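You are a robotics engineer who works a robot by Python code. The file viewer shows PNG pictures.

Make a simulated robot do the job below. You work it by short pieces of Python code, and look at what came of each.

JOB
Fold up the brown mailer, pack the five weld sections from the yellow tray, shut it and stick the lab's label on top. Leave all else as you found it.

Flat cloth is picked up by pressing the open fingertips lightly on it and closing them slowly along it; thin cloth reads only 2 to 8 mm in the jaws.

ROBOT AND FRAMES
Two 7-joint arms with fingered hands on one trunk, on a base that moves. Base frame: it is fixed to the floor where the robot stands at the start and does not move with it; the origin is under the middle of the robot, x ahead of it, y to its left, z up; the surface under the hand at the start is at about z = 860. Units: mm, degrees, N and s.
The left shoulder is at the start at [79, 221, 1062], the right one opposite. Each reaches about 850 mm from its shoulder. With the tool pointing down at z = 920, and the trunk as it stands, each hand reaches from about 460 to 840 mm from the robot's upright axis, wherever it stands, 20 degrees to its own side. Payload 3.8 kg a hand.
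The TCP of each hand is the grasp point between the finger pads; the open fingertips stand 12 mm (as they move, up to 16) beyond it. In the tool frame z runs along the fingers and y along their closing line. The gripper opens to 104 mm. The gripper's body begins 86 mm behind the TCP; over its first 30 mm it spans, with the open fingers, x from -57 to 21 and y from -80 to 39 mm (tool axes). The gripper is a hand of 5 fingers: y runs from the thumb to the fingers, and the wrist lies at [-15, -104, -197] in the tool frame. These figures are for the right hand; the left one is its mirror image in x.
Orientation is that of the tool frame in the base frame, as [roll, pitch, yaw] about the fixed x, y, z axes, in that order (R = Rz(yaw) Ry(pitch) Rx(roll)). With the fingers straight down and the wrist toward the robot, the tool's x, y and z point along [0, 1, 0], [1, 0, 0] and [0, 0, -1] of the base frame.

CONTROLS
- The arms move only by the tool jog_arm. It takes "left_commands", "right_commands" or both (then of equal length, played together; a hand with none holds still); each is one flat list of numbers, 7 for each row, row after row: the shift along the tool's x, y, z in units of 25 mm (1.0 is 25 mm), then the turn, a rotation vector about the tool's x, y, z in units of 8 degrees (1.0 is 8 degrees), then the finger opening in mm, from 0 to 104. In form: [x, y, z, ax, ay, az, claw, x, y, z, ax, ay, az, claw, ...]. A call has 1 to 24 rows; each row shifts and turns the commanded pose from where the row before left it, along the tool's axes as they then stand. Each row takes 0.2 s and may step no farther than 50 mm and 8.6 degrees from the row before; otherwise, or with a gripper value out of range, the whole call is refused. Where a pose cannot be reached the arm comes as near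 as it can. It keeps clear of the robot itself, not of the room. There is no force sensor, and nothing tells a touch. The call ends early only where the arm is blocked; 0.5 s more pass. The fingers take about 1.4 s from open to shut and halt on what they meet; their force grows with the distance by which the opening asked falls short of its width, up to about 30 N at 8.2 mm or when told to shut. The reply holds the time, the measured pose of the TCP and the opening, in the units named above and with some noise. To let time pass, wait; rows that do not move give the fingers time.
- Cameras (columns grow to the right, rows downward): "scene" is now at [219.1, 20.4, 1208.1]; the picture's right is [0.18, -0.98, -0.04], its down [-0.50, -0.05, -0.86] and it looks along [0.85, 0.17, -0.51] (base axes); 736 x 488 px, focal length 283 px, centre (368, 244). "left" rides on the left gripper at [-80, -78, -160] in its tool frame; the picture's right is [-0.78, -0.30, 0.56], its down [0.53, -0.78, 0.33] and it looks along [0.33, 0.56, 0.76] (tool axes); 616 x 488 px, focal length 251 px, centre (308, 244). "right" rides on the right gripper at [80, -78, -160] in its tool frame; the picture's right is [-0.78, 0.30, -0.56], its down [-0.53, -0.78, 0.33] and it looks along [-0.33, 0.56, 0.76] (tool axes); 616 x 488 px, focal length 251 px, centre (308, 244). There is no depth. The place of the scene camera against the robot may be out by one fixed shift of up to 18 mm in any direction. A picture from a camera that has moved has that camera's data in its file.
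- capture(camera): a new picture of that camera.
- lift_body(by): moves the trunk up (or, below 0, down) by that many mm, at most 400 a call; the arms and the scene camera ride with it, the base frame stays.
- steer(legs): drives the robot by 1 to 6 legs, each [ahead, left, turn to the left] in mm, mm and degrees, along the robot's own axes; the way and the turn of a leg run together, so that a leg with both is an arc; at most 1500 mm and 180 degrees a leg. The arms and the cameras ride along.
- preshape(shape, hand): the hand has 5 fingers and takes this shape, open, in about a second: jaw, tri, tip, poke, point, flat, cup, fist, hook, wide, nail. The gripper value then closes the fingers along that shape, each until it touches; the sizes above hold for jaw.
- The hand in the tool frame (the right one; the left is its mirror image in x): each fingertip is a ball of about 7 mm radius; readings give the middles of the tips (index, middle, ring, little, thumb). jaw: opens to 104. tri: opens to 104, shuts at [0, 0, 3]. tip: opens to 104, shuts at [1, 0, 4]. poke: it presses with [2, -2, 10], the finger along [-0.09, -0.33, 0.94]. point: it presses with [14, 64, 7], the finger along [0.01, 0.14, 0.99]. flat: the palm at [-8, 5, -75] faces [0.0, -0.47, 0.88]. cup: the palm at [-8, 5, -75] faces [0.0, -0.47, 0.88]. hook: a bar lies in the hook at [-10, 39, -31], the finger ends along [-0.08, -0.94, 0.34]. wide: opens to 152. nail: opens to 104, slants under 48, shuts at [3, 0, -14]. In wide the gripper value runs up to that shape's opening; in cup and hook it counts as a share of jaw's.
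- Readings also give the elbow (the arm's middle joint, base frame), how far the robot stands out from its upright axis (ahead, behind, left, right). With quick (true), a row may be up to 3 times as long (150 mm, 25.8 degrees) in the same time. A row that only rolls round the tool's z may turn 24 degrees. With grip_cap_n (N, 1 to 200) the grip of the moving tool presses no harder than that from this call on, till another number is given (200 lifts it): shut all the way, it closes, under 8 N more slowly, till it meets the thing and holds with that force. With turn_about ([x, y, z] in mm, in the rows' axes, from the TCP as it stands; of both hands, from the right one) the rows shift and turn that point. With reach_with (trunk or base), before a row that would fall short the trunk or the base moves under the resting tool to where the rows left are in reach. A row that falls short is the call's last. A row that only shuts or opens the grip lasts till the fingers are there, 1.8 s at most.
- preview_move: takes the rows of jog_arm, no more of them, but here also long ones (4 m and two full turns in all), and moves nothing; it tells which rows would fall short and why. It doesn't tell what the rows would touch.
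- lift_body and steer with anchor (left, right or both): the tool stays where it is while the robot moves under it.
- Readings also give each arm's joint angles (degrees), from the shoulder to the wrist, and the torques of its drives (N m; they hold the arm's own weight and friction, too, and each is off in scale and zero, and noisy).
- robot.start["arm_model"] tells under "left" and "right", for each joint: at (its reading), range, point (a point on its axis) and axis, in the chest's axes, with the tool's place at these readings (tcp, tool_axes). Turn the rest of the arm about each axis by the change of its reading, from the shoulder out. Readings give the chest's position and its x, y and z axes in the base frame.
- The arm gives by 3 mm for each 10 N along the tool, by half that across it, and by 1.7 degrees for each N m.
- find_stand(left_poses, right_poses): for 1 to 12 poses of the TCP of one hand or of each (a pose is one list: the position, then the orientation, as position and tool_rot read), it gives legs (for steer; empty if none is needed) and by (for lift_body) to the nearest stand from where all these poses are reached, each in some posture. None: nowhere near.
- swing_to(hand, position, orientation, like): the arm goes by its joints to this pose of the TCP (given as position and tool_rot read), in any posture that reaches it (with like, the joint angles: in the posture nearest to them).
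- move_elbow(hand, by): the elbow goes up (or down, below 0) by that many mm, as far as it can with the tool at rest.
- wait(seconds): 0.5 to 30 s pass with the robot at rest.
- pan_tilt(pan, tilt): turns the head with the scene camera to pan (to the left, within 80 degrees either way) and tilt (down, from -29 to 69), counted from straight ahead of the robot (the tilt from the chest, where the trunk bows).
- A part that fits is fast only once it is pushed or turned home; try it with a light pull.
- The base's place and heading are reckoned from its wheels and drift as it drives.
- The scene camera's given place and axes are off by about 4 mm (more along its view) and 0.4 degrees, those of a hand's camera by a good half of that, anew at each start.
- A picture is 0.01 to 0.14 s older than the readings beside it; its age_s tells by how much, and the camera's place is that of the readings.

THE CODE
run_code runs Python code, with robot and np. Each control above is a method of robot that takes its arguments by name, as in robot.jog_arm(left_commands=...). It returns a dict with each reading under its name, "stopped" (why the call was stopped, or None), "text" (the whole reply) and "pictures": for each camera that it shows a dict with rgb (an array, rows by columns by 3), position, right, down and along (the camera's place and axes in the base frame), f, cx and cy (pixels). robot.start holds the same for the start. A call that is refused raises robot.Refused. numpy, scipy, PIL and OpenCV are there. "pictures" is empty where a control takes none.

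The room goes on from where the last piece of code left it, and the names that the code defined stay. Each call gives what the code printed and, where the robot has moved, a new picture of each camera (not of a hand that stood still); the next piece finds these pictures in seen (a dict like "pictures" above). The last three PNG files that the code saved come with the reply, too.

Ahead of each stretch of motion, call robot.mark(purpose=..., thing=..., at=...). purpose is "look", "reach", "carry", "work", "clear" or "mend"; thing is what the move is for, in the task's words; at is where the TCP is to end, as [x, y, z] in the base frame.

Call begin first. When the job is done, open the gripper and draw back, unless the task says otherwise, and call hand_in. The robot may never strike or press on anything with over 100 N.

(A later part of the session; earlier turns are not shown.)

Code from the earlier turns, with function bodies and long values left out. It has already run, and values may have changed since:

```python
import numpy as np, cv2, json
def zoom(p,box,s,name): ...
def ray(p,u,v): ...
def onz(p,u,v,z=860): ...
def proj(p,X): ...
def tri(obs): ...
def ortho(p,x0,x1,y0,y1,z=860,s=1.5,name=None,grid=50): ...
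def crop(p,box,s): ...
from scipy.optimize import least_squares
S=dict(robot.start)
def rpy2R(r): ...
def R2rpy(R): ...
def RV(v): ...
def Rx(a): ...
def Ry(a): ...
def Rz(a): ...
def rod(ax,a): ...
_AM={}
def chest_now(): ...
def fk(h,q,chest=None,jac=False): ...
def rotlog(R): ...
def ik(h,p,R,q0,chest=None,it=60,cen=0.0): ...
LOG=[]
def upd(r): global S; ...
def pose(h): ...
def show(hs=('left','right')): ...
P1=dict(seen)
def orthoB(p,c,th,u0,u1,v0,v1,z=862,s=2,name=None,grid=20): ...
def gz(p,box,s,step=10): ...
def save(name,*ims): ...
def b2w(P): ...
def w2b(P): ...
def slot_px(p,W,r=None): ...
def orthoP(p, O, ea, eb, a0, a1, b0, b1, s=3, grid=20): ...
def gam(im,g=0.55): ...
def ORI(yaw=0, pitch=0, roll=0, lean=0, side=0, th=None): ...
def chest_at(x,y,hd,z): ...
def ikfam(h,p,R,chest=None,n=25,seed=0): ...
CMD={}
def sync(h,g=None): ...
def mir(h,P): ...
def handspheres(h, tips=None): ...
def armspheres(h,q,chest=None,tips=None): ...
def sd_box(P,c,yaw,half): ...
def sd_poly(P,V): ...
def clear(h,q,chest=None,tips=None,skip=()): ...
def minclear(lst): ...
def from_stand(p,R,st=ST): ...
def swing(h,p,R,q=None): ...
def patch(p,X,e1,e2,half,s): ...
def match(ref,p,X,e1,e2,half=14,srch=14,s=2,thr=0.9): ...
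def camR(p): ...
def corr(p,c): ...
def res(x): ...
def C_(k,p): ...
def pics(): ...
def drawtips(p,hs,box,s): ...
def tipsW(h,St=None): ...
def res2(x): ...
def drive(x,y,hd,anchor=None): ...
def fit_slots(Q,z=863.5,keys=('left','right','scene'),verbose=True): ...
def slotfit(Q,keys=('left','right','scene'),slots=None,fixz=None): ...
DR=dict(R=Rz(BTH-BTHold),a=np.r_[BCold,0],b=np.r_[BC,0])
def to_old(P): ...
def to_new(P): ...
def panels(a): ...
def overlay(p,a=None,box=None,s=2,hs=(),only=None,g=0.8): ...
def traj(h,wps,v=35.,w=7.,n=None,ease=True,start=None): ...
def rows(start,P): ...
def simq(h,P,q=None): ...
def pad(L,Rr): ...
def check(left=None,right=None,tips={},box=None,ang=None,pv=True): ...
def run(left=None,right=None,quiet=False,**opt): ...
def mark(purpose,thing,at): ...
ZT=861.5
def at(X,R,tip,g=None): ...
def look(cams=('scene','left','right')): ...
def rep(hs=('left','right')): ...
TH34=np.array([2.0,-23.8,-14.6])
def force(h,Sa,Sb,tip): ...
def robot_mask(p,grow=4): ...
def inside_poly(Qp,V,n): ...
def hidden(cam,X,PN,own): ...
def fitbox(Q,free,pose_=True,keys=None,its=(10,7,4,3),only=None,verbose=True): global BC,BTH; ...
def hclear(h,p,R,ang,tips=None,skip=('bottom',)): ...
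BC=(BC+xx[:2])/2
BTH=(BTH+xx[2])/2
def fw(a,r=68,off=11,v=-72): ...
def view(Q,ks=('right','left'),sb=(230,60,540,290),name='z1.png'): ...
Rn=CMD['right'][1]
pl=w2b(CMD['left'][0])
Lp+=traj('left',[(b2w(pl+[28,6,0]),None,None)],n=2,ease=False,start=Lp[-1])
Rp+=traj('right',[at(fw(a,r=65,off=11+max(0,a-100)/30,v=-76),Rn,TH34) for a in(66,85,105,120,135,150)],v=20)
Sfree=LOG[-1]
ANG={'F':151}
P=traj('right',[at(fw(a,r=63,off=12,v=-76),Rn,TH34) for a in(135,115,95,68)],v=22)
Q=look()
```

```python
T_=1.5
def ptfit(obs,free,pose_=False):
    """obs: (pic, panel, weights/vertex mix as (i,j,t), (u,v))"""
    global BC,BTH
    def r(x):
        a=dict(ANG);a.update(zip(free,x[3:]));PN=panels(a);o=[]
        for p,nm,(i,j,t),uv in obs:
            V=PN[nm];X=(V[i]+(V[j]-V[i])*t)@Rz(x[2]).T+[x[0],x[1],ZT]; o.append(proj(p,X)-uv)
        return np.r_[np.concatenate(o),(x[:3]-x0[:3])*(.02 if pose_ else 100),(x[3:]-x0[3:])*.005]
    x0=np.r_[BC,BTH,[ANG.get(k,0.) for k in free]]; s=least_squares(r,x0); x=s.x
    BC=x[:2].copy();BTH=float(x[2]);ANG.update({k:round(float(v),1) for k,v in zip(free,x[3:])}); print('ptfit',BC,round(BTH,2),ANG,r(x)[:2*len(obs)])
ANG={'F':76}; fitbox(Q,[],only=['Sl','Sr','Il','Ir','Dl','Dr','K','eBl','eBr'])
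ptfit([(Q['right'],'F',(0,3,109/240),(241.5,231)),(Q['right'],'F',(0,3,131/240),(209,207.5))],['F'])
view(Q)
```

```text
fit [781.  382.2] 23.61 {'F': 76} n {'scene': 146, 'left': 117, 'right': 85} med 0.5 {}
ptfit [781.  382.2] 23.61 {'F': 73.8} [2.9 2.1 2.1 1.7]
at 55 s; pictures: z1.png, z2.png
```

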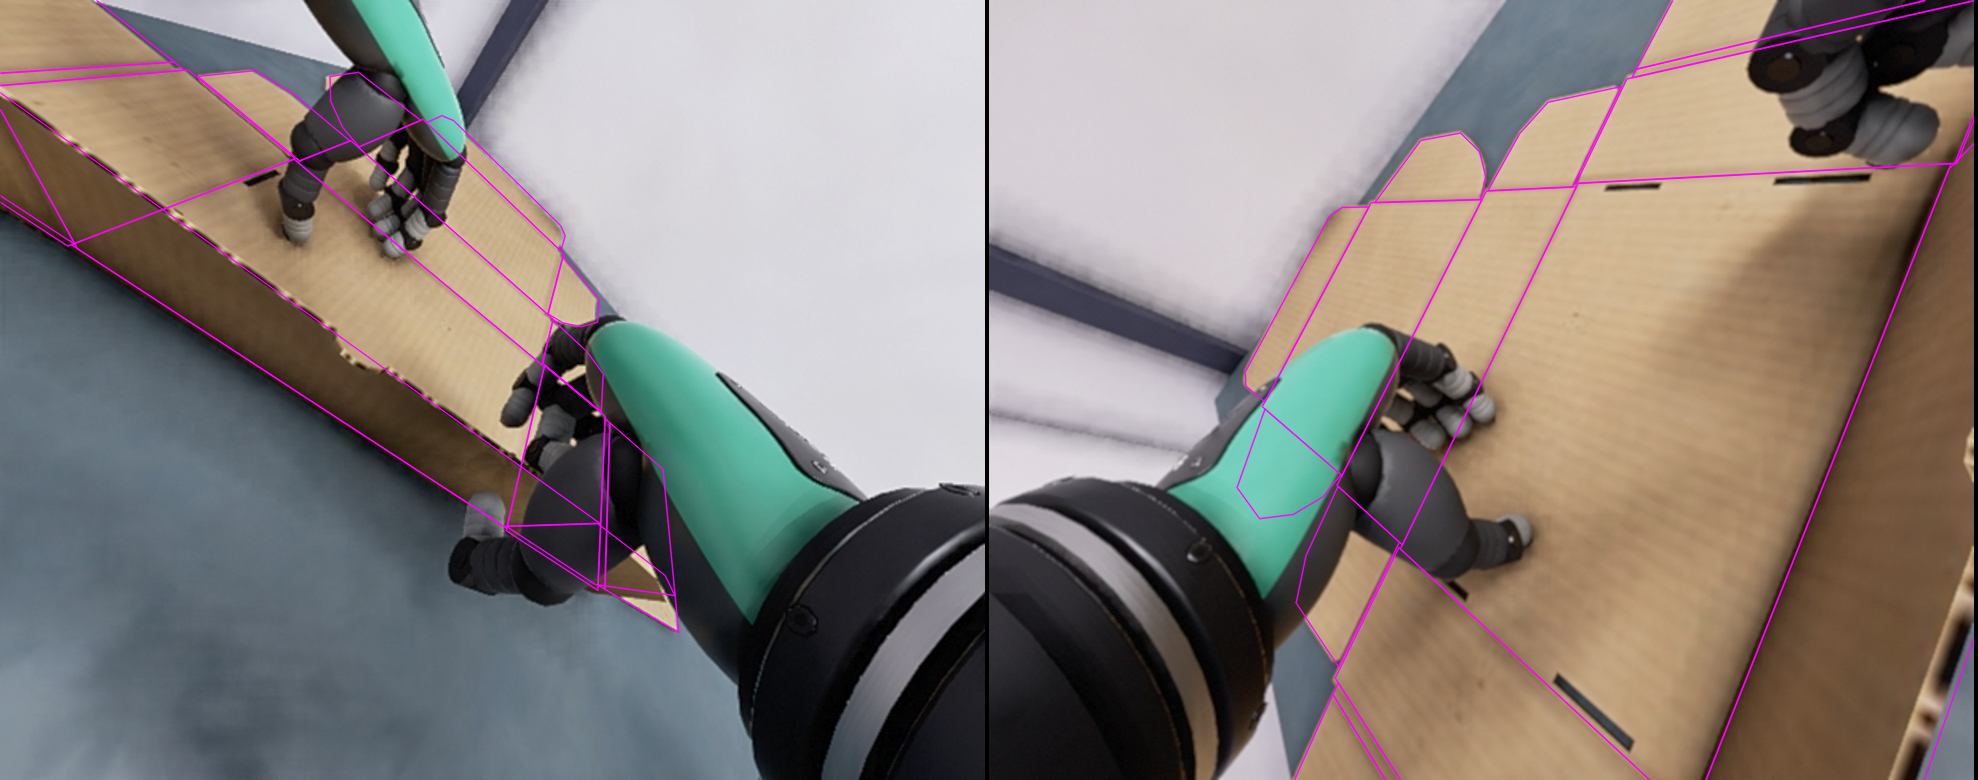

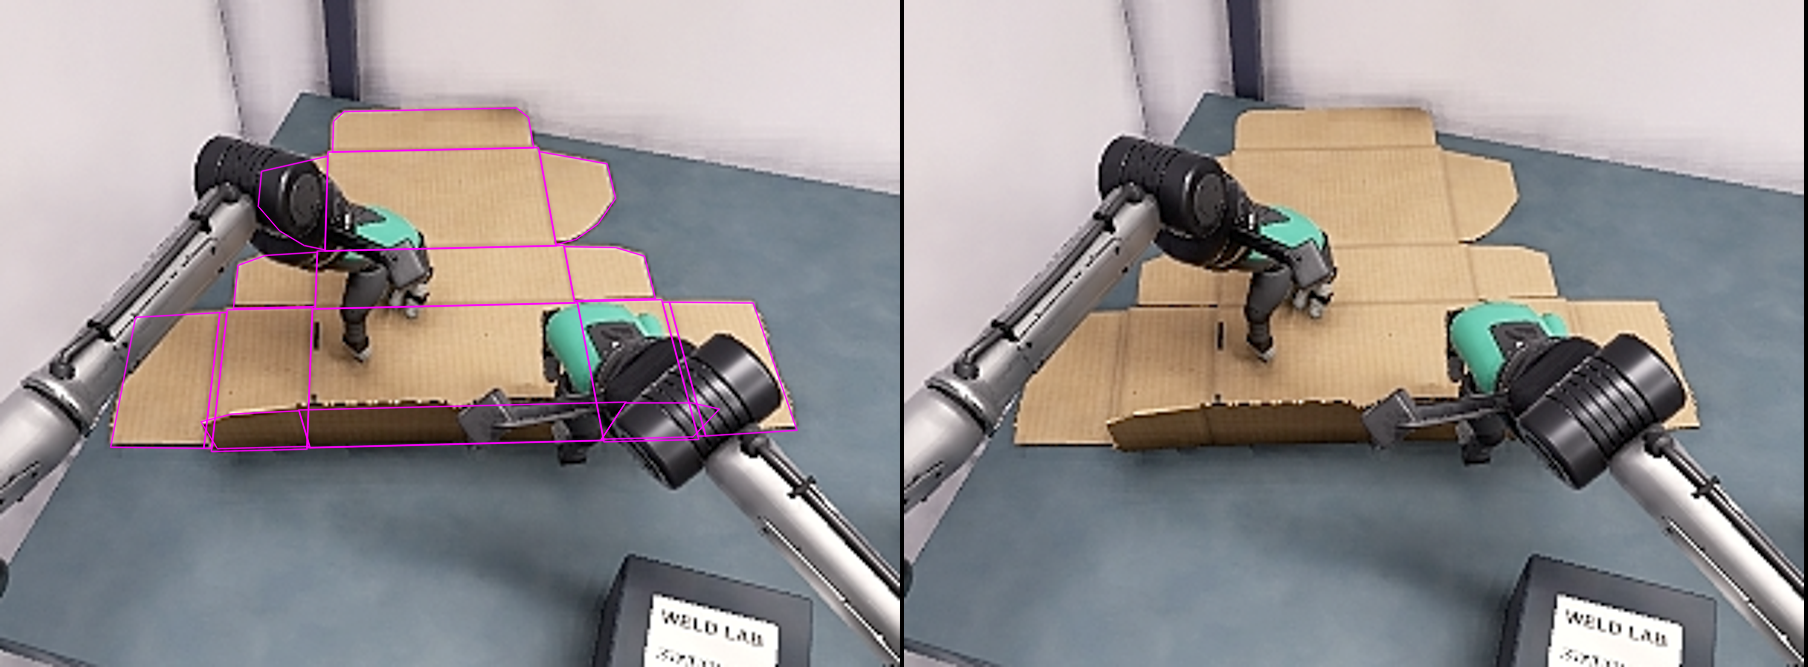

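```python
ANG={'F':75}
save('z1.png',gz(C_('scene',P1['scene']),(180,0,300,330),2.6,step=20),gz(Q['scene'],(270,0,440,150),5.5,step=10))
BC0,BTH0=BC.copy(),BTH
def withbox(c,th):
    global BC,BTH
    BC=np.array(c,float);BTH=th
FT=np.array([[12,103,-20],[-10,106,-19],[-31,101,-21],[-52,84,-36],[42,20,-55.]])
withbox((770,475),-50.)
def bw(a,s,off=9.,v=-118):
    a=np.radians(a); return (79.5+s*np.cos(a)+off*np.sin(a),v,1.5+s*np.sin(a)-off*np.cos(a))
P=[at(bw(a,s),ORI(y,pt),FT[0],104) for a,s,y,pt in((14,150,85,13),(25,140,86,14),(45,120,88,16),(70,100,90,18),(90,92,92,20),(115,88,94,22))]
q=ik('right',P[0][0],P[0][1],[10,25,-45,110,-10,-60,40])[0]
for p,R,g in P:
    q,e,a,pts=ik('right',p,R,q); print(q.round(),round(e,1),pts[3].round(),clear('right',q,tips=FT))
q=np.array(S['left_joint angles'])
for X,o in(((-93,-50,50),ORI(0,15)),((-93,-50,50),ORI(0,15,side=15)),((-15,40,13),ORI(20))):
    q,e,a,pts=ik('left',b2w(X),o,q); print('L',q.round(),round(e,1),pts[3].round(),clear('left',q))
JS=mir('left',np.array([[6,7,4],[-11,7,4],[-27,8,0],[-42,10,-12],[0,-8,3.]]))
for u,yw,pt in((-20,20,0),(-35,20,0),(-35,0,0),(-35,0,10),(-25,0,15),(-45,0,0)):
    print(u,yw,pt,[hclear('left',b2w((u,40,13)),ORI(yw,pt),{'F':75,'B':b,'L':8},tips=JS) for b in(120,130)])
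withbox(BC0,BTH0)
```

```text
[ 15.  44. -41.  99.  22. -34.  27.] 0.0 [ 420. -168. 1088.] {'table': (23, 'f1'), 'printer': (33, 'cuff'), 'label': (34, 'cam'), 'card': (47, 'fore'), 'wall': (523, 'f0')}
[ 15.  45. -40. 104.  21. -37.  28.] 0.0 [ 418. -171. 1089.] {'table': (46, 'f1'), 'printer': (39, 'cuff'), 'label': (52, 'cam'), 'card': (61, 'fore'), 'wall': (509, 'f0')}
[ 13.  44. -40. 110.  17. -40.  30.] 0.0 [ 413. -168. 1084.] {'table': (74, 'f1'), 'printer': (46, 'thumb'), 'label': (61, 'cuff'), 'card': (88, 'fore'), 'wall': (477, 'f0')}
[ 11.  40. -41. 114.  11. -42.  31.] 0.0 [ 404. -154. 1069.] {'table': (86, 'f1'), 'printer': (32, 'thumb'), 'label': (53, 'cuff'), 'card': (117, 'fore'), 'wall': (437, 'f0')}
[ 10.  37. -43. 114.   7. -41.  31.] 0.0 [ 395. -142. 1058.] {'table': (88, 'f0'), 'printer': (33, 'thumb'), 'label': (43, 'cuff'), 'card': (131, 'fore'), 'wall': (410, 'f0')}
[  8.  33. -45. 112.   1. -38.  32.] 0.0 [ 383. -125. 1045.] {'table': (76, 'thumb'), 'printer': (28, 'palm'), 'label': (31, 'cuff'), 'card': (147, 'fore'), 'wall': (379, 'f0')}
L [ 21.  36. -20.  84.  84. -63. -61.] 0.0 [ 258.  612. 1080.] {'table': (33, 'thumb'), 'printer': (279, 'f0'), 'label': (308, 'f0'), 'card': (515, 'f0'), 'wall': (41, 'upper')}
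L [ 13.  39. -19.  95.  76. -52. -65.] 0.0 [ 224.  615. 1075.] {'table': (33, 'thumb'), 'printer': (271, 'f0'), 'label': (299, 'f0'), 'card': (511, 'f0'), 'wall': (36, 'upper')}
L [ 45.  18. -32.  52.  56. -57. -39.] 0.0 [ 382.  551. 1111.] {'table': (3, 'f0'), 'printer': (281, 'cam'), 'label': (306, 'cam'), 'card': (502, 'cam'), 'wall': (112, 'upper')}
-20 20 0 [{'B': (20, 'f0'), 'L': (-4, 'cam'), 'K': (-4, 'cam')}, {'B': (10, 'f0'), 'L': (-25, 'cuff'), 'K': (-35, 'wrist'), 'Dl': (16, 'palm')}]
-35 20 0 [{'L': (9, 'cam'), 'K': (7, 'cam')}, {'B': (25, 'f0'), 'L': (-14, 'cuff'), 'K': (-43, 'wrist'), 'Dl': (21, 'f3')}]
-35 0 0 [{'F': (24, 'thumb'), 'L': (15, 'palm'), 'K': (11, 'wrist')}, {'F': (24, 'thumb'), 'B': (24, 'f1'), 'L': (-15, 'cuff'), 'K': (-42, 'wrist'), 'Dl': (17, 'palm')}]
-35 0 10 [{'F': (13, 'thumb'), 'L': (24, 'palm')}, {'F': (13, 'thumb'), 'L': (0, 'palm'), 'K': (-4, 'wrist'), 'Dl': (22, 'palm')}]
-25 0 15 [{'F': (17, 'thumb'), 'L': (21, 'palm')}, {'F': (17, 'thumb'), 'B': (23, 'f1'), 'L': (-3, 'palm'), 'K': (8, 'wrist'), 'Dl': (21, 'palm')}]
-45 0 0 [{'F': (15, 'thumb'), 'L': (23, 'palm'), 'K': (19, 'wrist')}, {'F': (15, 'thumb'), 'L': (-8, 'cuff'), 'K': (-34, 'wrist'), 'Dl': (20, 'palm')}]
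at 55 s; pictures: z1.png
```

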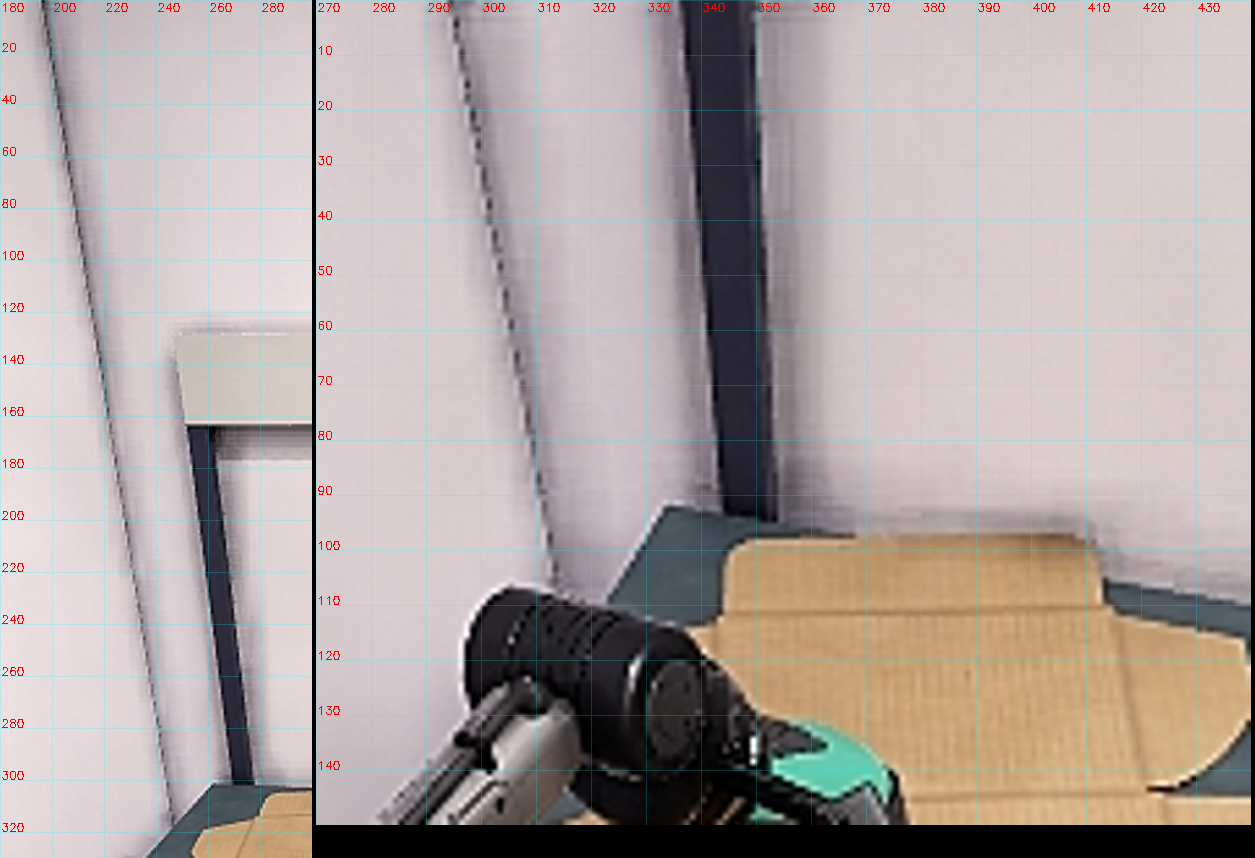

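```python
def ray2(p,u,v,old=False):
    o,d=ray(p,u,v)
    if old: o,d=to_new(o),DR['R']@d
    return o[:2],d[:2]/np.linalg.norm(d[:2])
A=np.zeros((2,2));b=np.zeros(2)
for o,d in (ray2(C_('scene',P1['scene']),220,150,True),ray2(C_('scene',P1['scene']),239,272,True),ray2(Q['scene'],305.5,60),ray2(Q['scene'],297.5,15)):
    M=np.eye(2)-np.outer(d,d);A+=M;b+=M@o
CORNER=np.linalg.solve(A,b); print('corner',CORNER,'table corner',onz(Q['scene'],333.5,92,861.5),'tuck',b2w((384,-96,0)))
pl=w2b(CMD['left'][0]); Rl=CMD['left'][1]
def fwp(s,v,F=75,off=0.):
    a=np.radians(F); return np.array([-79.5-s*np.cos(a)-off*np.sin(a),v,1.5+s*np.sin(a)-off*np.cos(a)])
Rp=traj('right',[at((-122,-80,105),Rn,TH34),(np.array([680,170,1085.]),ORI(25,14,th=0),60),(np.array([690,120,1120.]),ORI(38,13,th=0),104)],v=30)
Lp=traj('left',[(b2w(pl+[0,0,22]),None,None),(b2w((10,35,95)),ORI(-22,6),None),(b2w((-85,-25,112)),ORI(-3,14),45),(b2w(fwp(90,-40)),ORI(0,15),40),(b2w(fwp(52,-40)),ORI(0,15),36)],v=25)
Lp=[CMD['left']]*1+Lp
check(Lp,Rp,box=True)
```

```text
corner [1117.2  775.4] table corner [1110.   684.7  861.5] tuck [1171.3  448.   861.5]
left 14 rows; ikerr 0.0 margin [ 83.  24. 101.  41. 132.  33. 114.] q end [ 17.   1. -46.  94. -31. -75.  58.] elbow [ 293.  437. 1023.]
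    {'table': (-4, 'f0', 0), 'printer': (86, 'thumb', 12), 'label': (100, 'cam', 13), 'card': (204, 'cam', 12), 'wall': (138, 'upper', 2)}
right 14 rows; ikerr 0.0 margin [ 76.  48. 105.   4. 112.  33. 135.] q end [ 10.  53.  -3. 137.  52. -74.  19.] elbow [ 413. -214. 1130.]
    {'table': (64, 'thumb', 0), 'printer': (75, 'thumb', 0), 'label': (96, 'fore', 0), 'card': (115, 'palm', 11), 'wall': (418, 'cam', 0)}
    arms apart (59, 'cam', 'thumb', 9)
    box left {'bottom': (-6, 'f0', 0), 'B': (-1, 'f2', 0)}
    box right {'F': (12, 'thumb', 0)}
    preview: every row is in reach | left fingertips at the last pose, as now bent (base frame): [[744.0, 316.0, 918.0], [737.0, 331.0, 918.0], [731.0, 346.0, 922.0], [723.0, 359.0, 934.0], [683.0, 297.0, 902.0]] | right fingertips at the last pose, as now bent (base frame): [[704.0, 135.0, 1139.0], [684.0, 105.0, 1165.0], [690.0, 90.0, 1172.0], [695.0, 79.0, 1179.0], [667.0, 106.0, 1129.0]]
at 55 s; pictures: scene
```

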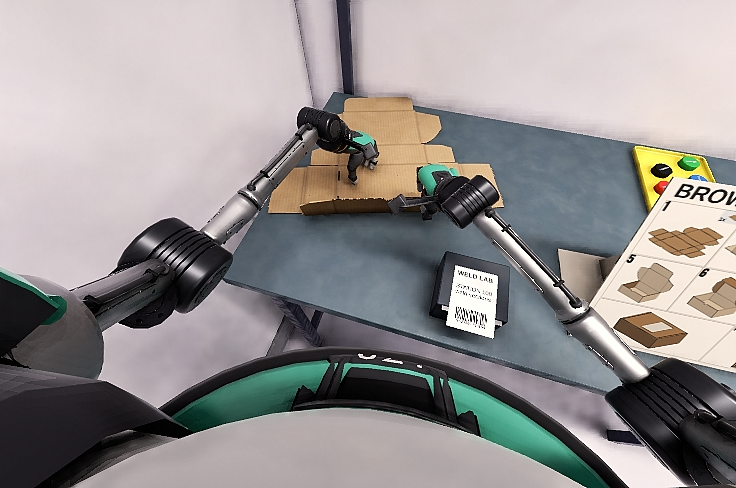

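```python
Rp=traj('right',[at((-122,-80,105),Rn,TH34),(np.array([700,175,1075.]),ORI(25,14,th=0),60),(np.array([732,118,1115.]),ORI(38,13,th=0),104)],v=30)
mark('reach','brown mailer: front wall, to turn the blank',Lp[-1][0])
r=run(Lp,Rp)
upd(robot.preshape(shape='flat',hand='right')); print(S['right_fingertips'],S['right_grip_width'])
Q=look(); fitbox(Q,[],only=['Sl','Sr','Il','Ir','Dl','Dr','K','eBl','eBr']); view(Q)
```

```text
L box [-92.5 -40.4  51.9] err [-0.1 -0.5  0.7] [ 1.  -0.3 -0.2] rot [ 0.   0.3 -0.1] g 35.6 q [ 25.   8. -55.  95. -23. -80.  66.] elb [ 322.  474. 1038.]
    tips [-67.1 -45.9  54. ] [-67.2 -29.7  54.4] [-68.3 -12.6  58.5] [-67.9   2.4  71.8] [-116.5  -41.4   42.1] tq [11.24, -4.63, 2.59, 6.4, -0.81, 0.48, 0.09]
R box [-150.8 -220.6  250.4] err [ 0.1  1.9 -2.6] [-0.2  1.6 -3.6] rot [-0.3 -0.3 -0.3] g 100.1 q [ 17.  52.  -9. 129.  51. -71.  16.] elb [ 432. -202. 1132.]
    tips [ -96.4 -207.   261.1] [-162.5 -231.7  295. ] [-164.  -248.2  302.2] [-162.9 -262.1  309.4] [-207.  -234.5  234.3] tq [8.9, 7.69, 6.02, 3.22, -0.22, 0.89, 0.15]
t 58.7 chest [210.6, 201.9, 1298.5]
[[12.0, 91.7, -19.7], [-11.0, 99.1, -12.9], [-32.4, 88.7, -15.3], [-55.7, 66.7, -27.9], [47.3, 52.2, -45.1]] 0.2
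fit [780.1 382. ] 23.66 {'F': 75} n {'scene': 251, 'left': 140, 'right': 204} med 0.73 {}
at 60 s; pictures: scene, right, left, z1.png, z2.png
```

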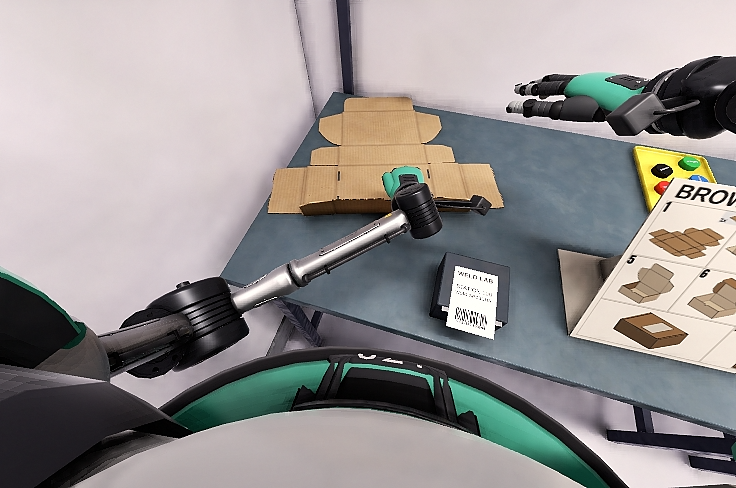

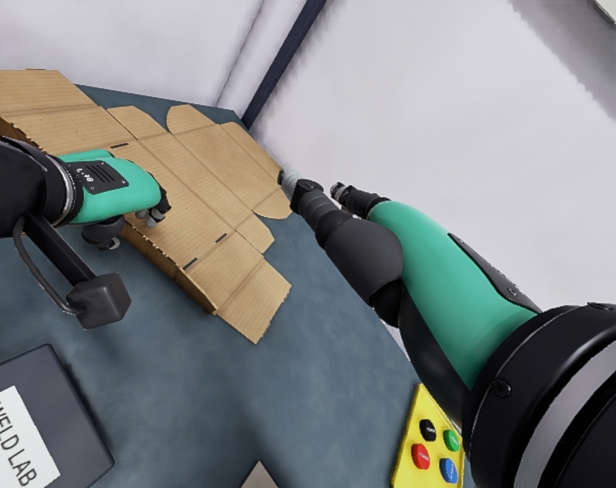

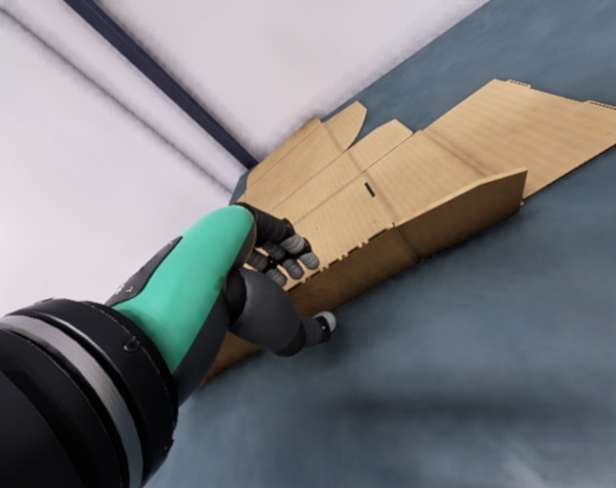

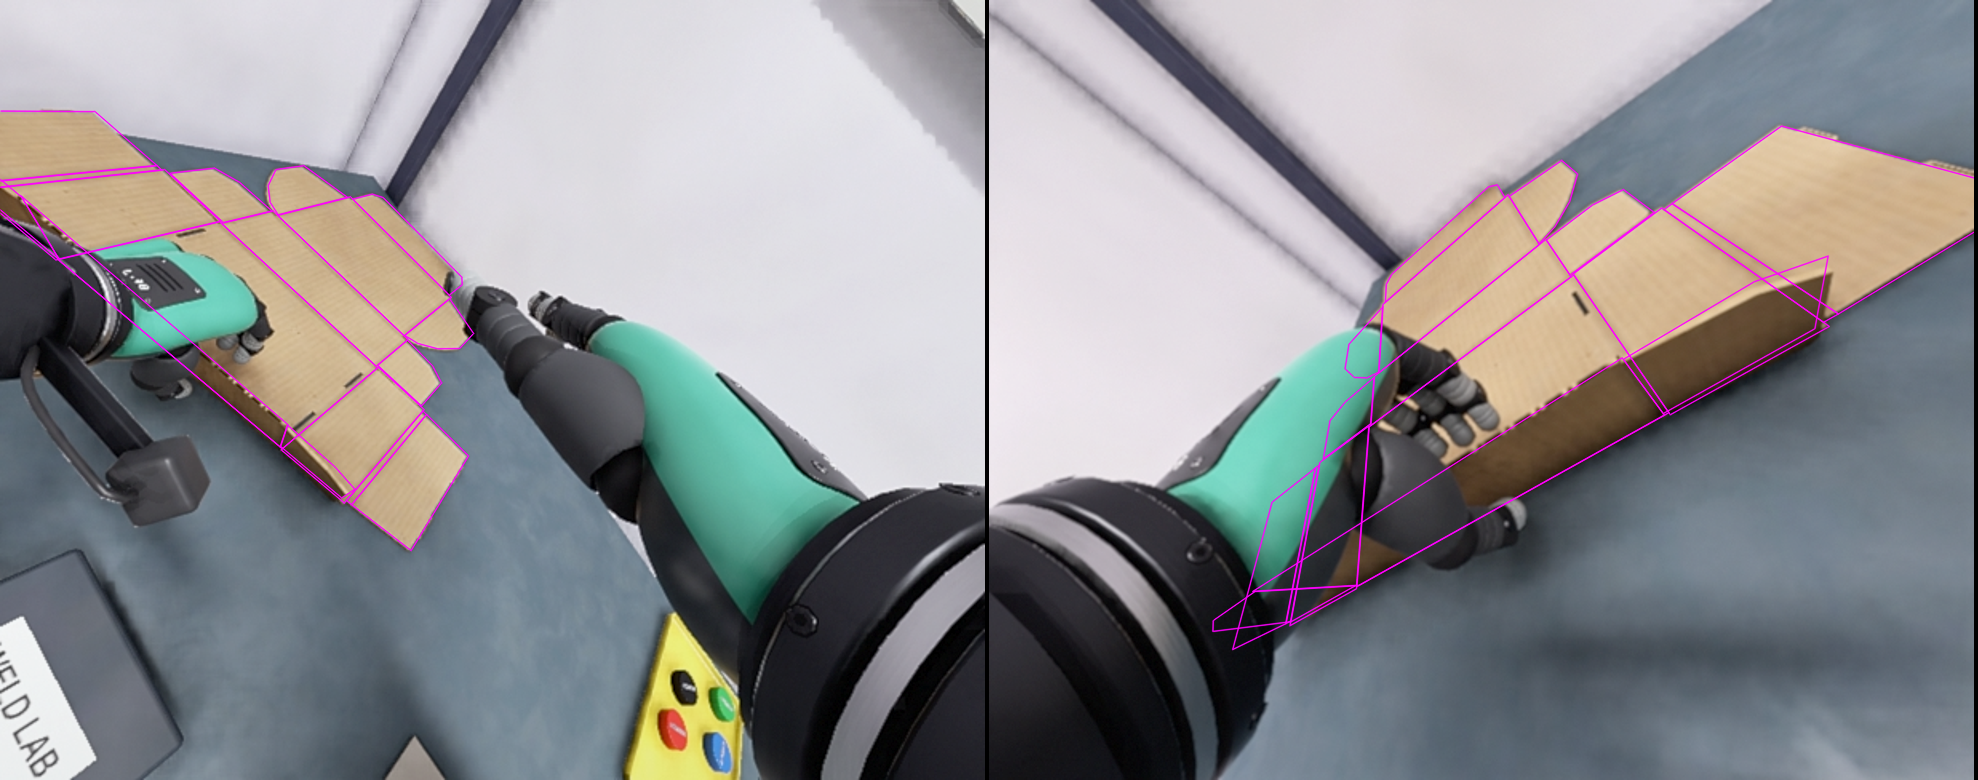

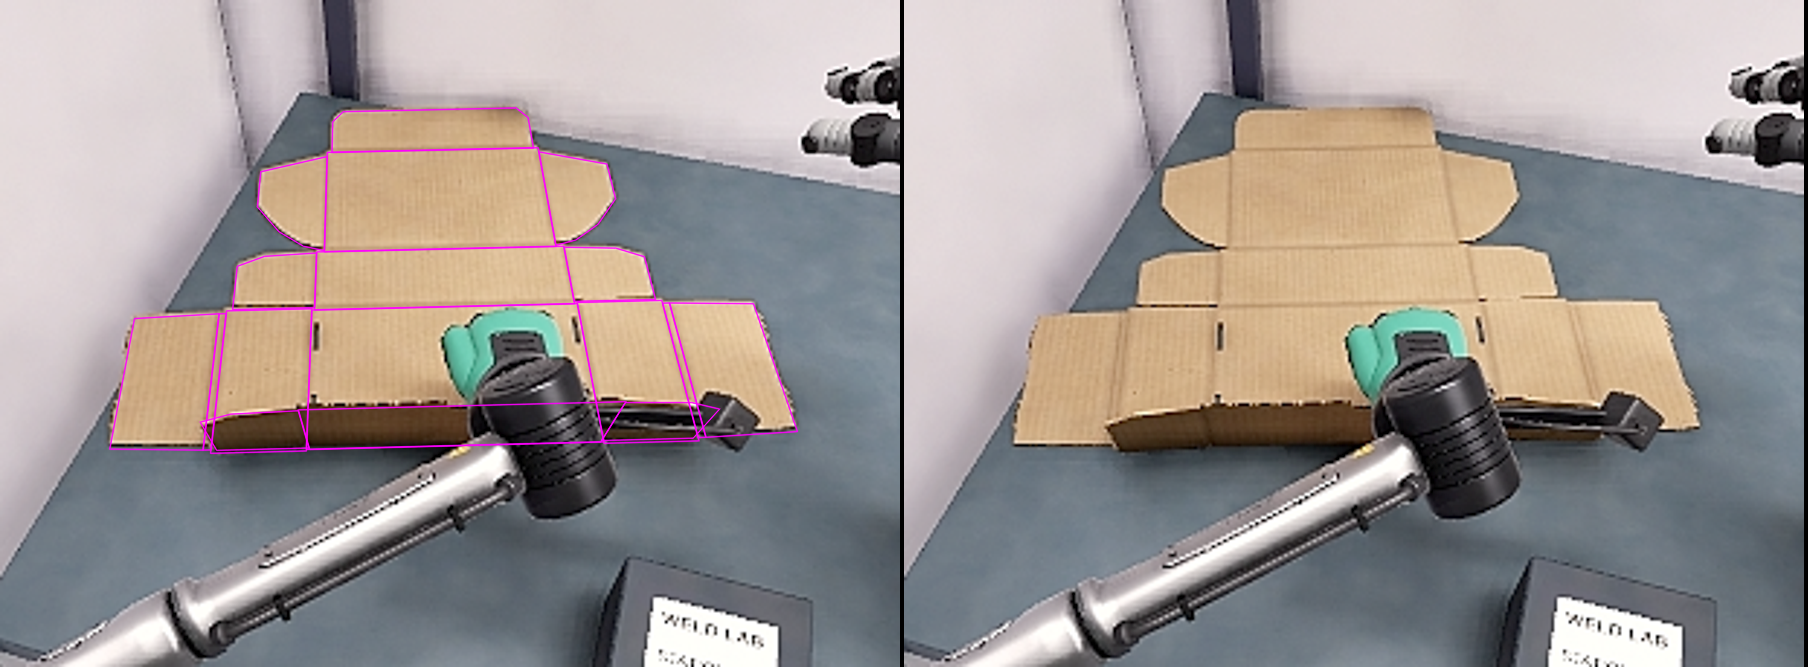

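```python
FT=np.array(S['right_fingertips']); sync('right',104.)
pG=w2b(CMD['left'][0]); RG=Rz(-BTH)@CMD['left'][1]
def carry(c,th,lift,roll,g=0):
    return (np.r_[c,ZT]+Rz(th)@pG+[0,0,lift],Rz(th)@Rx(-roll)@RG,g)
mark('carry','brown mailer: turn the blank',carry((765,462),-48,45,16)[0])
r=run([(CMD['left'][0],CMD['left'][1],0)],quiet=True); print(S['left_grip_width'])
P=traj('left',[carry((772,388),21,30,8),carry((766,398),16,65,16)],v=18,w=5)
r=run(P)
Q=look(); save('z1.png',gam(crop(Q['scene'],(230,60,540,290),3),.8),gam(crop(Q['right'],(0,40,400,420),2),.8))
```

```text
0.0
L box [-101.6   -7.8  117.9] err [ 1.3 -0.6  2. ] [ 1.7 -0.6  0.4] rot [ 0.   0.  -0.1] g 0.0 q [ 19.  22. -45. 116.  -6. -70.  64.] elb [ 277.  543. 1039.]
    tips [-96.3 -15.3 116.2] [-96.4   1.4 112.9] [-97.6  17.8 112. ] [-98.   36.1 118.6] [-108.2  -10.1  114.3] tq [10.12, -1.03, 3.91, 6.74, -0.5, 0.92, 0.11]
R box [-150.  -221.   250.3] err [-0.1 -0.3 -0.2] [-0.4 -0.5 -1.2] rot [ 0.1  0.  -0. ] g 0.2 q [ 17.  52.  -9. 129.  51. -71.  16.] elb [ 432. -202. 1132.]
    tips [ -69.9 -189.3  292.3] [ -51.8 -206.6  293.2] [ -55.3 -231.3  296.1] [ -73.2 -258.4  302.9] [-117.  -172.   309.6] tq [9.66, 7.17, 5.82, 3.11, -0.21, 0.92, 0.13]
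t 63.5 chest [210.8, 201.7, 1298.6]
at 64 s; pictures: scene, left, z1.png
```

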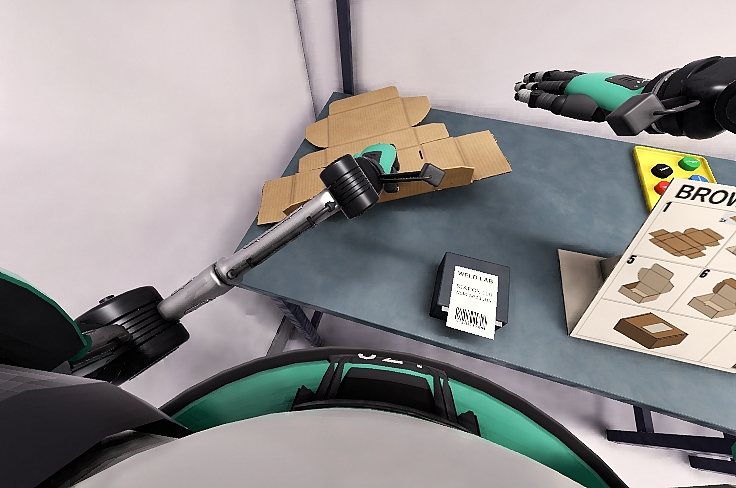

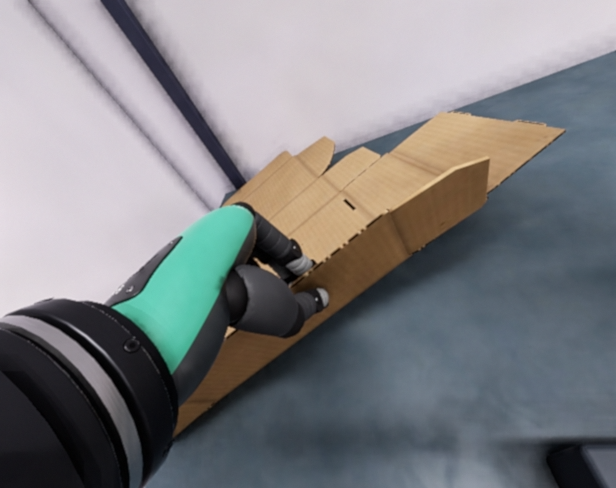

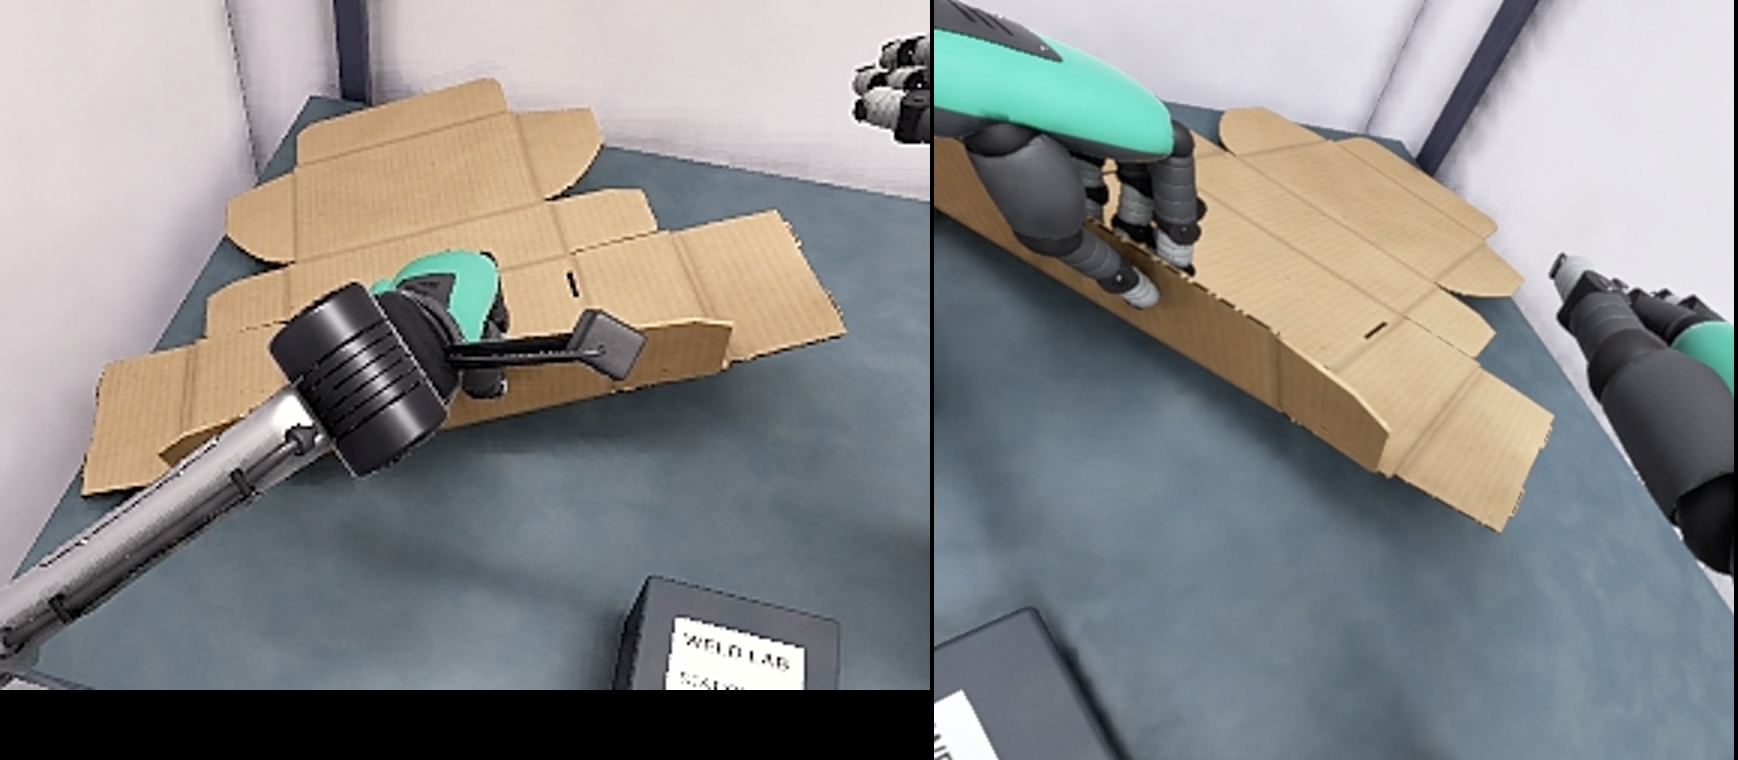

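```python
W1,e=tri([(Q['scene'],489.7,130.3),(Q['right'],309.5,248),(Q['left'],446,112)]);print('wing rear',W1,e)
W2,e=tri([(Q['scene'],511.7,170.7),(Q['right'],284.5,305.5),(Q['left'],565,129)]);print('wing front',W2,e)
W3,e=tri([(Q['scene'],421,155),(Q['right'],221.5,205),(Q['left'],349.5,204)]);print('slot',W3,e)
W4,e=tri([(Q['scene'],427,96.3),(Q['right'],294.5,180)]);print('dust far',W4,e)
W5,e=tri([(Q['scene'],306,127),(Q['right'],149,96)]);print('left dust far',W5,e)
print('heading',np.degrees(np.arctan2(*(W1-W2)[[1,0]])),'left wing',onz(Q['scene'],257.5,224.5,863),onz(Q['scene'],265,181.5,863))
print(S['left_fingertips'])
```

```text
wing rear [941.9 185.3 970.4] [array([0. , 1.5]), array([ 0.6, -0.1]), array([-1.6, -1.4])]
wing front [820.3 121.6 979.8] [array([0.7, 0.8]), array([ 0.1, -1.3]), array([-0.7, -0.1])]
slot [845.7 317.9 934.6] [array([-0.1,  0.8]), array([ 0.6, -0.8]), array([ 0.3, -0.3])]
dust far [1081.6  370.4  930.7] [array([-0.2,  1.3]), array([ 1. , -0.9])]
left dust far [874.5 650.5 882.2] [array([1.2, 6. ]), array([ 4.3, -6.1])]
heading 27.652676210643378 left wing [564.7 619.1 863. ] [686.6 676.6 863. ]
[[-5.9, 5.2, 5.0], [10.9, 3.3, 3.0], [26.6, 0.9, -1.3], [42.1, 1.1, -13.0], [-2.0, -7.1, 2.6]]
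at 64 s; pictures: none, as the robot has not moved
```

```python
def carryP(xy,th,lift,roll,lag=11.,g=0):
    return (np.r_[xy,ZT+pG[2]+lift],Rz(th)@Rx(-roll)@Rz(-lag)@RG,g)
P=traj('left',[carryP((676,366),-4,65,16)],w=4.5)
check(P,pv=False)
r=run(P)
Q=look(); save('z1.png',gz(Q['scene'],(230,60,560,290),3,step=20),gz(Q['right'],(0,60,400,460),2.2,step=20))
```

```text
left 8 rows; ikerr 0.0 margin [ 85.  47. 101.  26. 128.  47. 110.] q end [ 26.  45. -46. 115.  36. -41.  34.] elbow [ 258.  638. 1105.]
    {'table': (105, 'f2', 0), 'printer': (139, 'thumb', 0), 'label': (168, 'thumb', 0), 'card': (307, 'cam', 0), 'wall': (16, 'upper', 7)}
    arms apart (150, 'cam', 'cam', 0)
L box [-100.7   27.6  116.9] err [0.9 0.9 0.8] [ 1.2  0.1 -0.5] rot [-0.3 -0.1 -0.1] g 0.0 q [ 26.  45. -46. 115.  36. -41.  34.] elb [ 255.  637. 1105.]
    tips [-99.8  18.4 115.5] [-91.2  32.7 112.2] [-83.3  46.4 109.6] [-76.1  64.5 116.6] [-107.    29.7  113.7] tq [10.32, 2.24, 6.13, 4.98, 0.02, 1.22, 0.11]
R box [-149.9 -220.7  250.5] err [-0.1 -0.1 -0.1] [-0.1 -0.1 -0.8] rot [0. 0. 0.] g 0.2 q [ 17.  52.  -9. 129.  51. -71.  16.] elb [ 432. -202. 1132.]
    tips [ -69.7 -188.1  292.2] [ -51.7 -206.2  293.4] [ -55.2 -230.9  296.4] [ -73.1 -258.   303.2] [-116.9 -171.6  309.7] tq [9.71, 7.14, 5.92, 3.03, -0.2, 0.9, 0.11]
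t 65.6 chest [210.7, 202.0, 1298.6]
at 66 s; pictures: scene, left, z1.png
```

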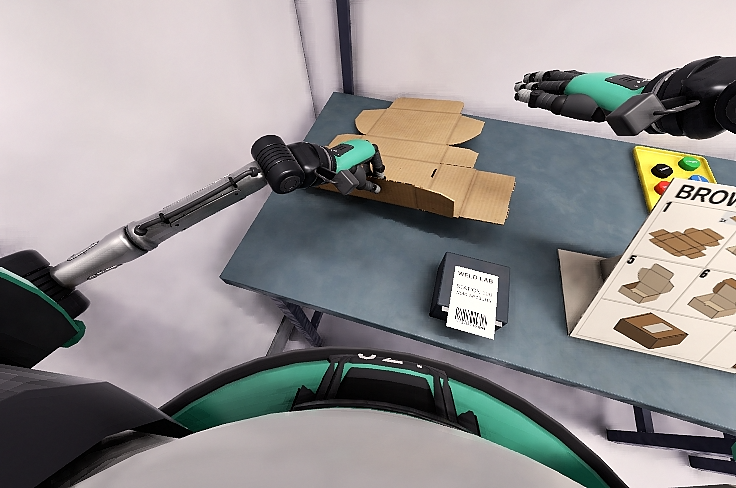

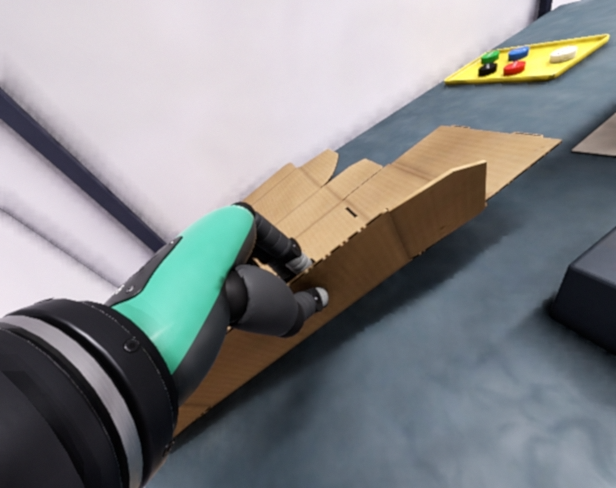

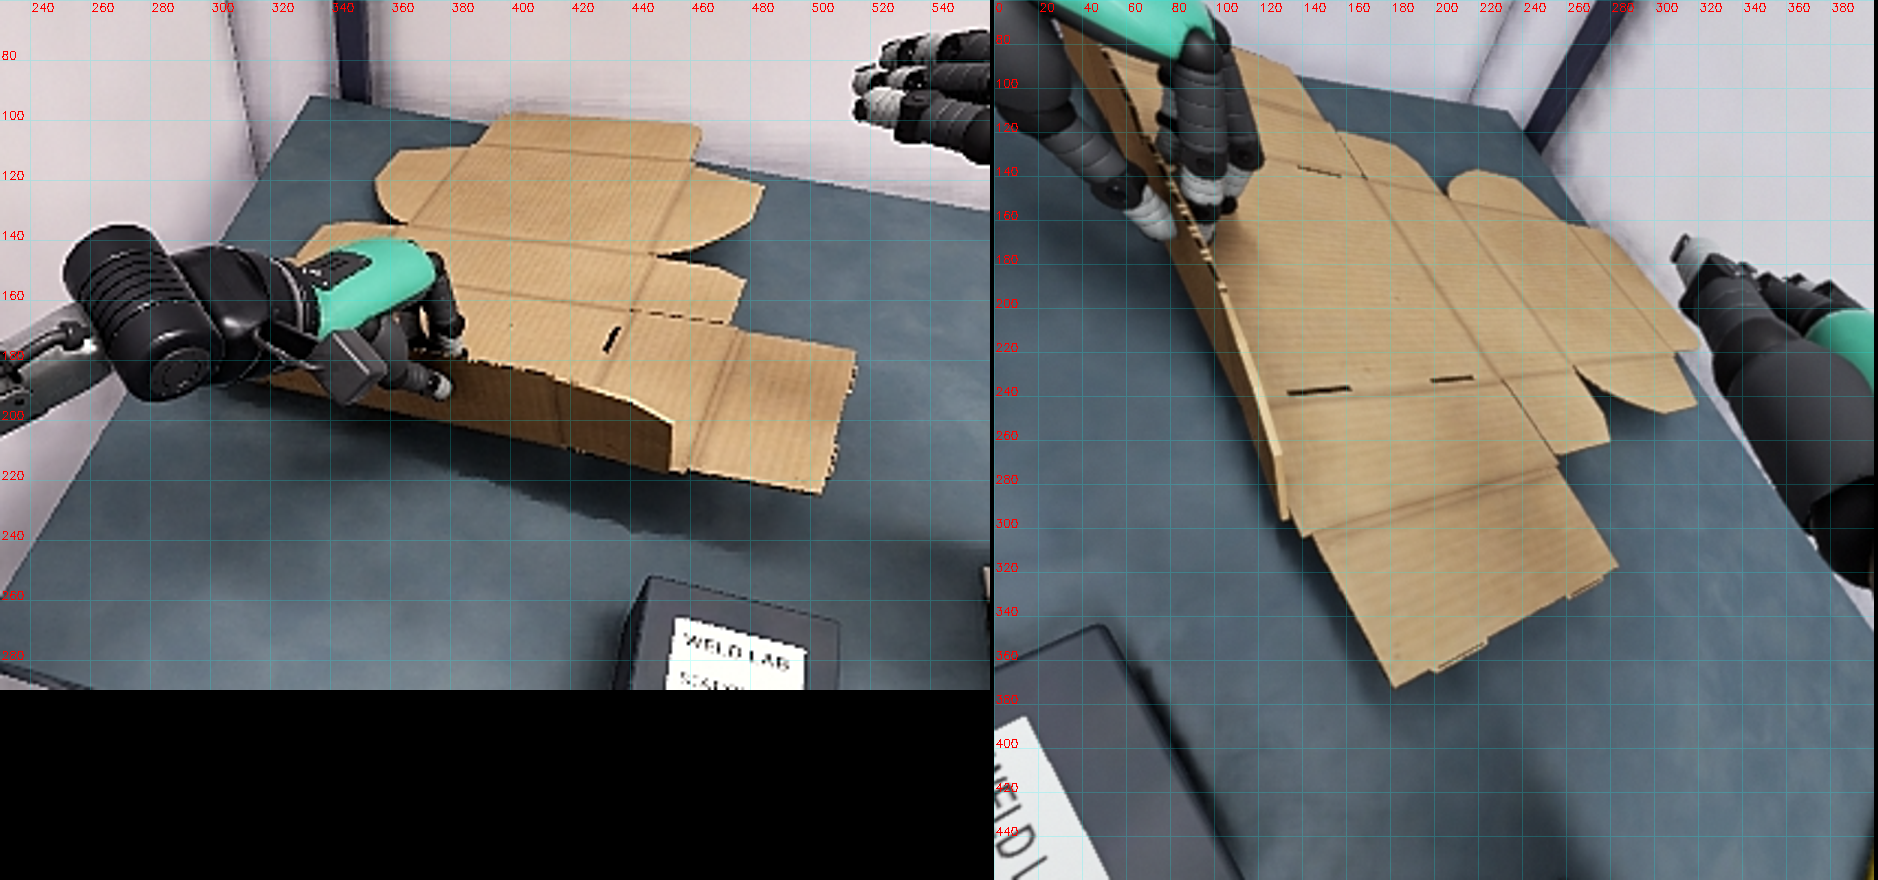

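```python
W1,e=tri([(Q['scene'],515.5,177),(Q['right'],284,317.5),(Q['left'],441,125)]);W2,e2=tri([(Q['scene'],504,224.5),(Q['right'],182.5,372.5),(Q['left'],560,139.5)])
print(W1,W2,'heading',np.degrees(np.arctan2(*(W1-W2)[[1,0]])))
def swivel(h,p,R,q,dz,chest=None):
    """null-space move until the elbow has changed its height by dz (or a limit)"""
    q=np.array(q,float); z0=fk(h,q,chest)[2][3][2]; rg=_AM[h]['rng']
    for _ in range(300):
        pp,RR,pts,J=fk(h,q,chest,True); n=np.linalg.svd(J)[2][-1]
        d=fk(h,q+n*.5,chest)[2][3][2]-pts[3][2]
        if abs(d)<.02 or (pts[3][2]-z0-dz)*np.sign(dz)>=0: break
        q2=q+n*np.sign(d*dz)*1.5
        if (q2<rg[:,0]+2).any() or (q2>rg[:,1]-2).any(): break
        q=ik(h,p,R,q2,chest)[0]
    return q
def carryP(xy,th,lift,roll,pitch=0.,lag=11.,g=0):
    return (np.r_[xy,ZT+pG[2]+lift],Rz(th)@Rx(-roll)@Rz(-lag)@Ry(pitch)@RG,g)
def pinchxy(c,th,u=-85): return (np.r_[c,0]+Rz(th)@np.array([u,-25,0]))[:2]
P=traj('left',[carryP(pinchxy((765,425),-18,-90),-18,65,16,4),carryP(pinchxy((772,450),-35),-35,62,16,10),carryP(pinchxy((775,466),-50,-80),-50,48,15,13)],w=4.5)
for dz in(-50,-75,-100):
    q=swivel('left',*CMD['left'][:2],S['left_joint angles'],dz); print(dz,q.round(),fk('left',q)[2][3])
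    sq=simq('left',P,q); print('   ',[s[3][3].round() for s in sq[::4]],sq[-1][0].round(),sq[-1][3][3].round(),minclear([clear('left',s[0]) for s in sq])['wall'])
```

```text
[824.5 108.  962.6] [680.6 116.1 975.5] heading -3.2069050221459143
-50 [ 13.  31. -29. 115.  37. -50.  17.] [ 236.9  581.1 1052.3]
    [array([ 238.,  592., 1060.]), array([ 261.,  633., 1101.]), array([ 319.,  624., 1121.]), array([ 375.,  602., 1147.])] [ 51.  29. -38.  56.  89. -86. -61.] [ 375.  602. 1147.] (21, 'upper', 4)
-75 [  8.  22. -21. 115.  35. -56.   7.] [ 229.4  535.5 1027.8]
    [array([ 231.,  547., 1033.]), array([ 261.,  596., 1068.]), array([ 322.,  601., 1099.]), array([ 377.,  588., 1135.])] [ 49.  26. -29.  56.  81. -90. -61.] [ 377.  588. 1135.] (54, 'upper', 6)
-100 [  2.   0.  -8. 115.  29. -67. -12.] [ 229.8  431.6 1006.6]
    [array([ 234.,  442., 1007.]), array([ 277.,  508., 1028.]), array([ 337.,  543., 1069.]), array([ 386.,  555., 1116.])] [ 45.  17. -11.  56.  64. -98. -64.] [ 386.  555. 1116.] (56, 'wrist', 12)
at 66 s; pictures: none, as the robot has not moved
```

```python
def guard(left=None,right=None,tips={},lim=12,arms=4,skip=('table',)):
    left,right,n=pad(left,right); SP={}; bad=[]
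    for h,P in(('left',left),('right',right)):
        if P:
            sq=simq(h,P)
            if max(s[1] for s in sq)>3: bad.append((h,'ik',max(s[1] for s in sq)))
            for k,v in minclear([clear(h,s[0],tips=tips.get(h),skip=skip) for s in sq]).items():
                if v[0]<lim: bad.append((h,k,v))
            SP[h]=[armspheres(h,s[0],tips=tips.get(h)) for s in sq]
        else: SP[h]=[armspheres(h,np.array(S[h+'_joint angles']),tips=tips.get(h))]*n
    for i in range(n):
        (A,ra,na),(B,rb,nb)=SP['left'][i],SP['right'][i]
        D=np.linalg.norm(A[:,None]-B[None],axis=2)-ra[:,None]-rb[None]
        if D.min()<arms: j,k=np.unravel_index(D.argmin(),D.shape); bad.append(('arms',round(D.min()),na[j],nb[k],i)); break
    if bad: raise RuntimeError('guard: %s'%bad)
def go(left=None,right=None,tips={},lim=12,arms=4,skip=('table',),**kw):
    guard(left,right,tips,lim,arms,skip); return run(left,right,**kw)
mark('carry','brown mailer: turn the blank',P[-1][0])
upd(robot.move_elbow(hand='left',by=-90)); print(S['left_elbow'],S['stopped'])
r=go(P)
Q=look(); save('z1.png',gz(Q['scene'],(250,70,580,300),3,step=20),gz(Q['right'],(0,60,400,460),2.2,step=20))
```

```text
[228.7, 504.4, 1017.4] None
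L box [-17.1 147.8  99.2] err [ 0.6 -1.   0.6] [ 0.1 -0.9 -1.7] rot [-0.3  0.1 -0.3] g 0.0 q [ 47.  22. -22.  56.  76. -92. -62.] elb [ 381.  577. 1128.]
    tips [-23.5 141.6  96.3] [ -7.3 144.   94.2] [  8.6 148.3  92. ] [ 26.9 152.8 100.4] [-19.5 154.5  97.5] tq [16.04, 2.24, 3.09, 5.82, 0.86, 0.11, 0.12]
R box [-149.7 -220.7  250.6] err [ 0.   0.  -0.1] [ 0.1 -0.3 -0.8] rot [0. 0. 0.] g 0.2 q [ 17.  52.  -9. 129.  51. -71.  16.] elb [ 432. -202. 1132.]
    tips [ -69.8 -190.   290.5] [ -51.5 -206.3  293.4] [ -55.  -230.9  296.4] [ -73.  -258.1  303.2] [-116.7 -171.6  309.8] tq [9.51, 6.98, 5.86, 2.96, -0.17, 0.9, 0.09]
t 70.1 chest [210.8, 202.1, 1298.2]
at 70 s; pictures: scene, left, z1.png
```

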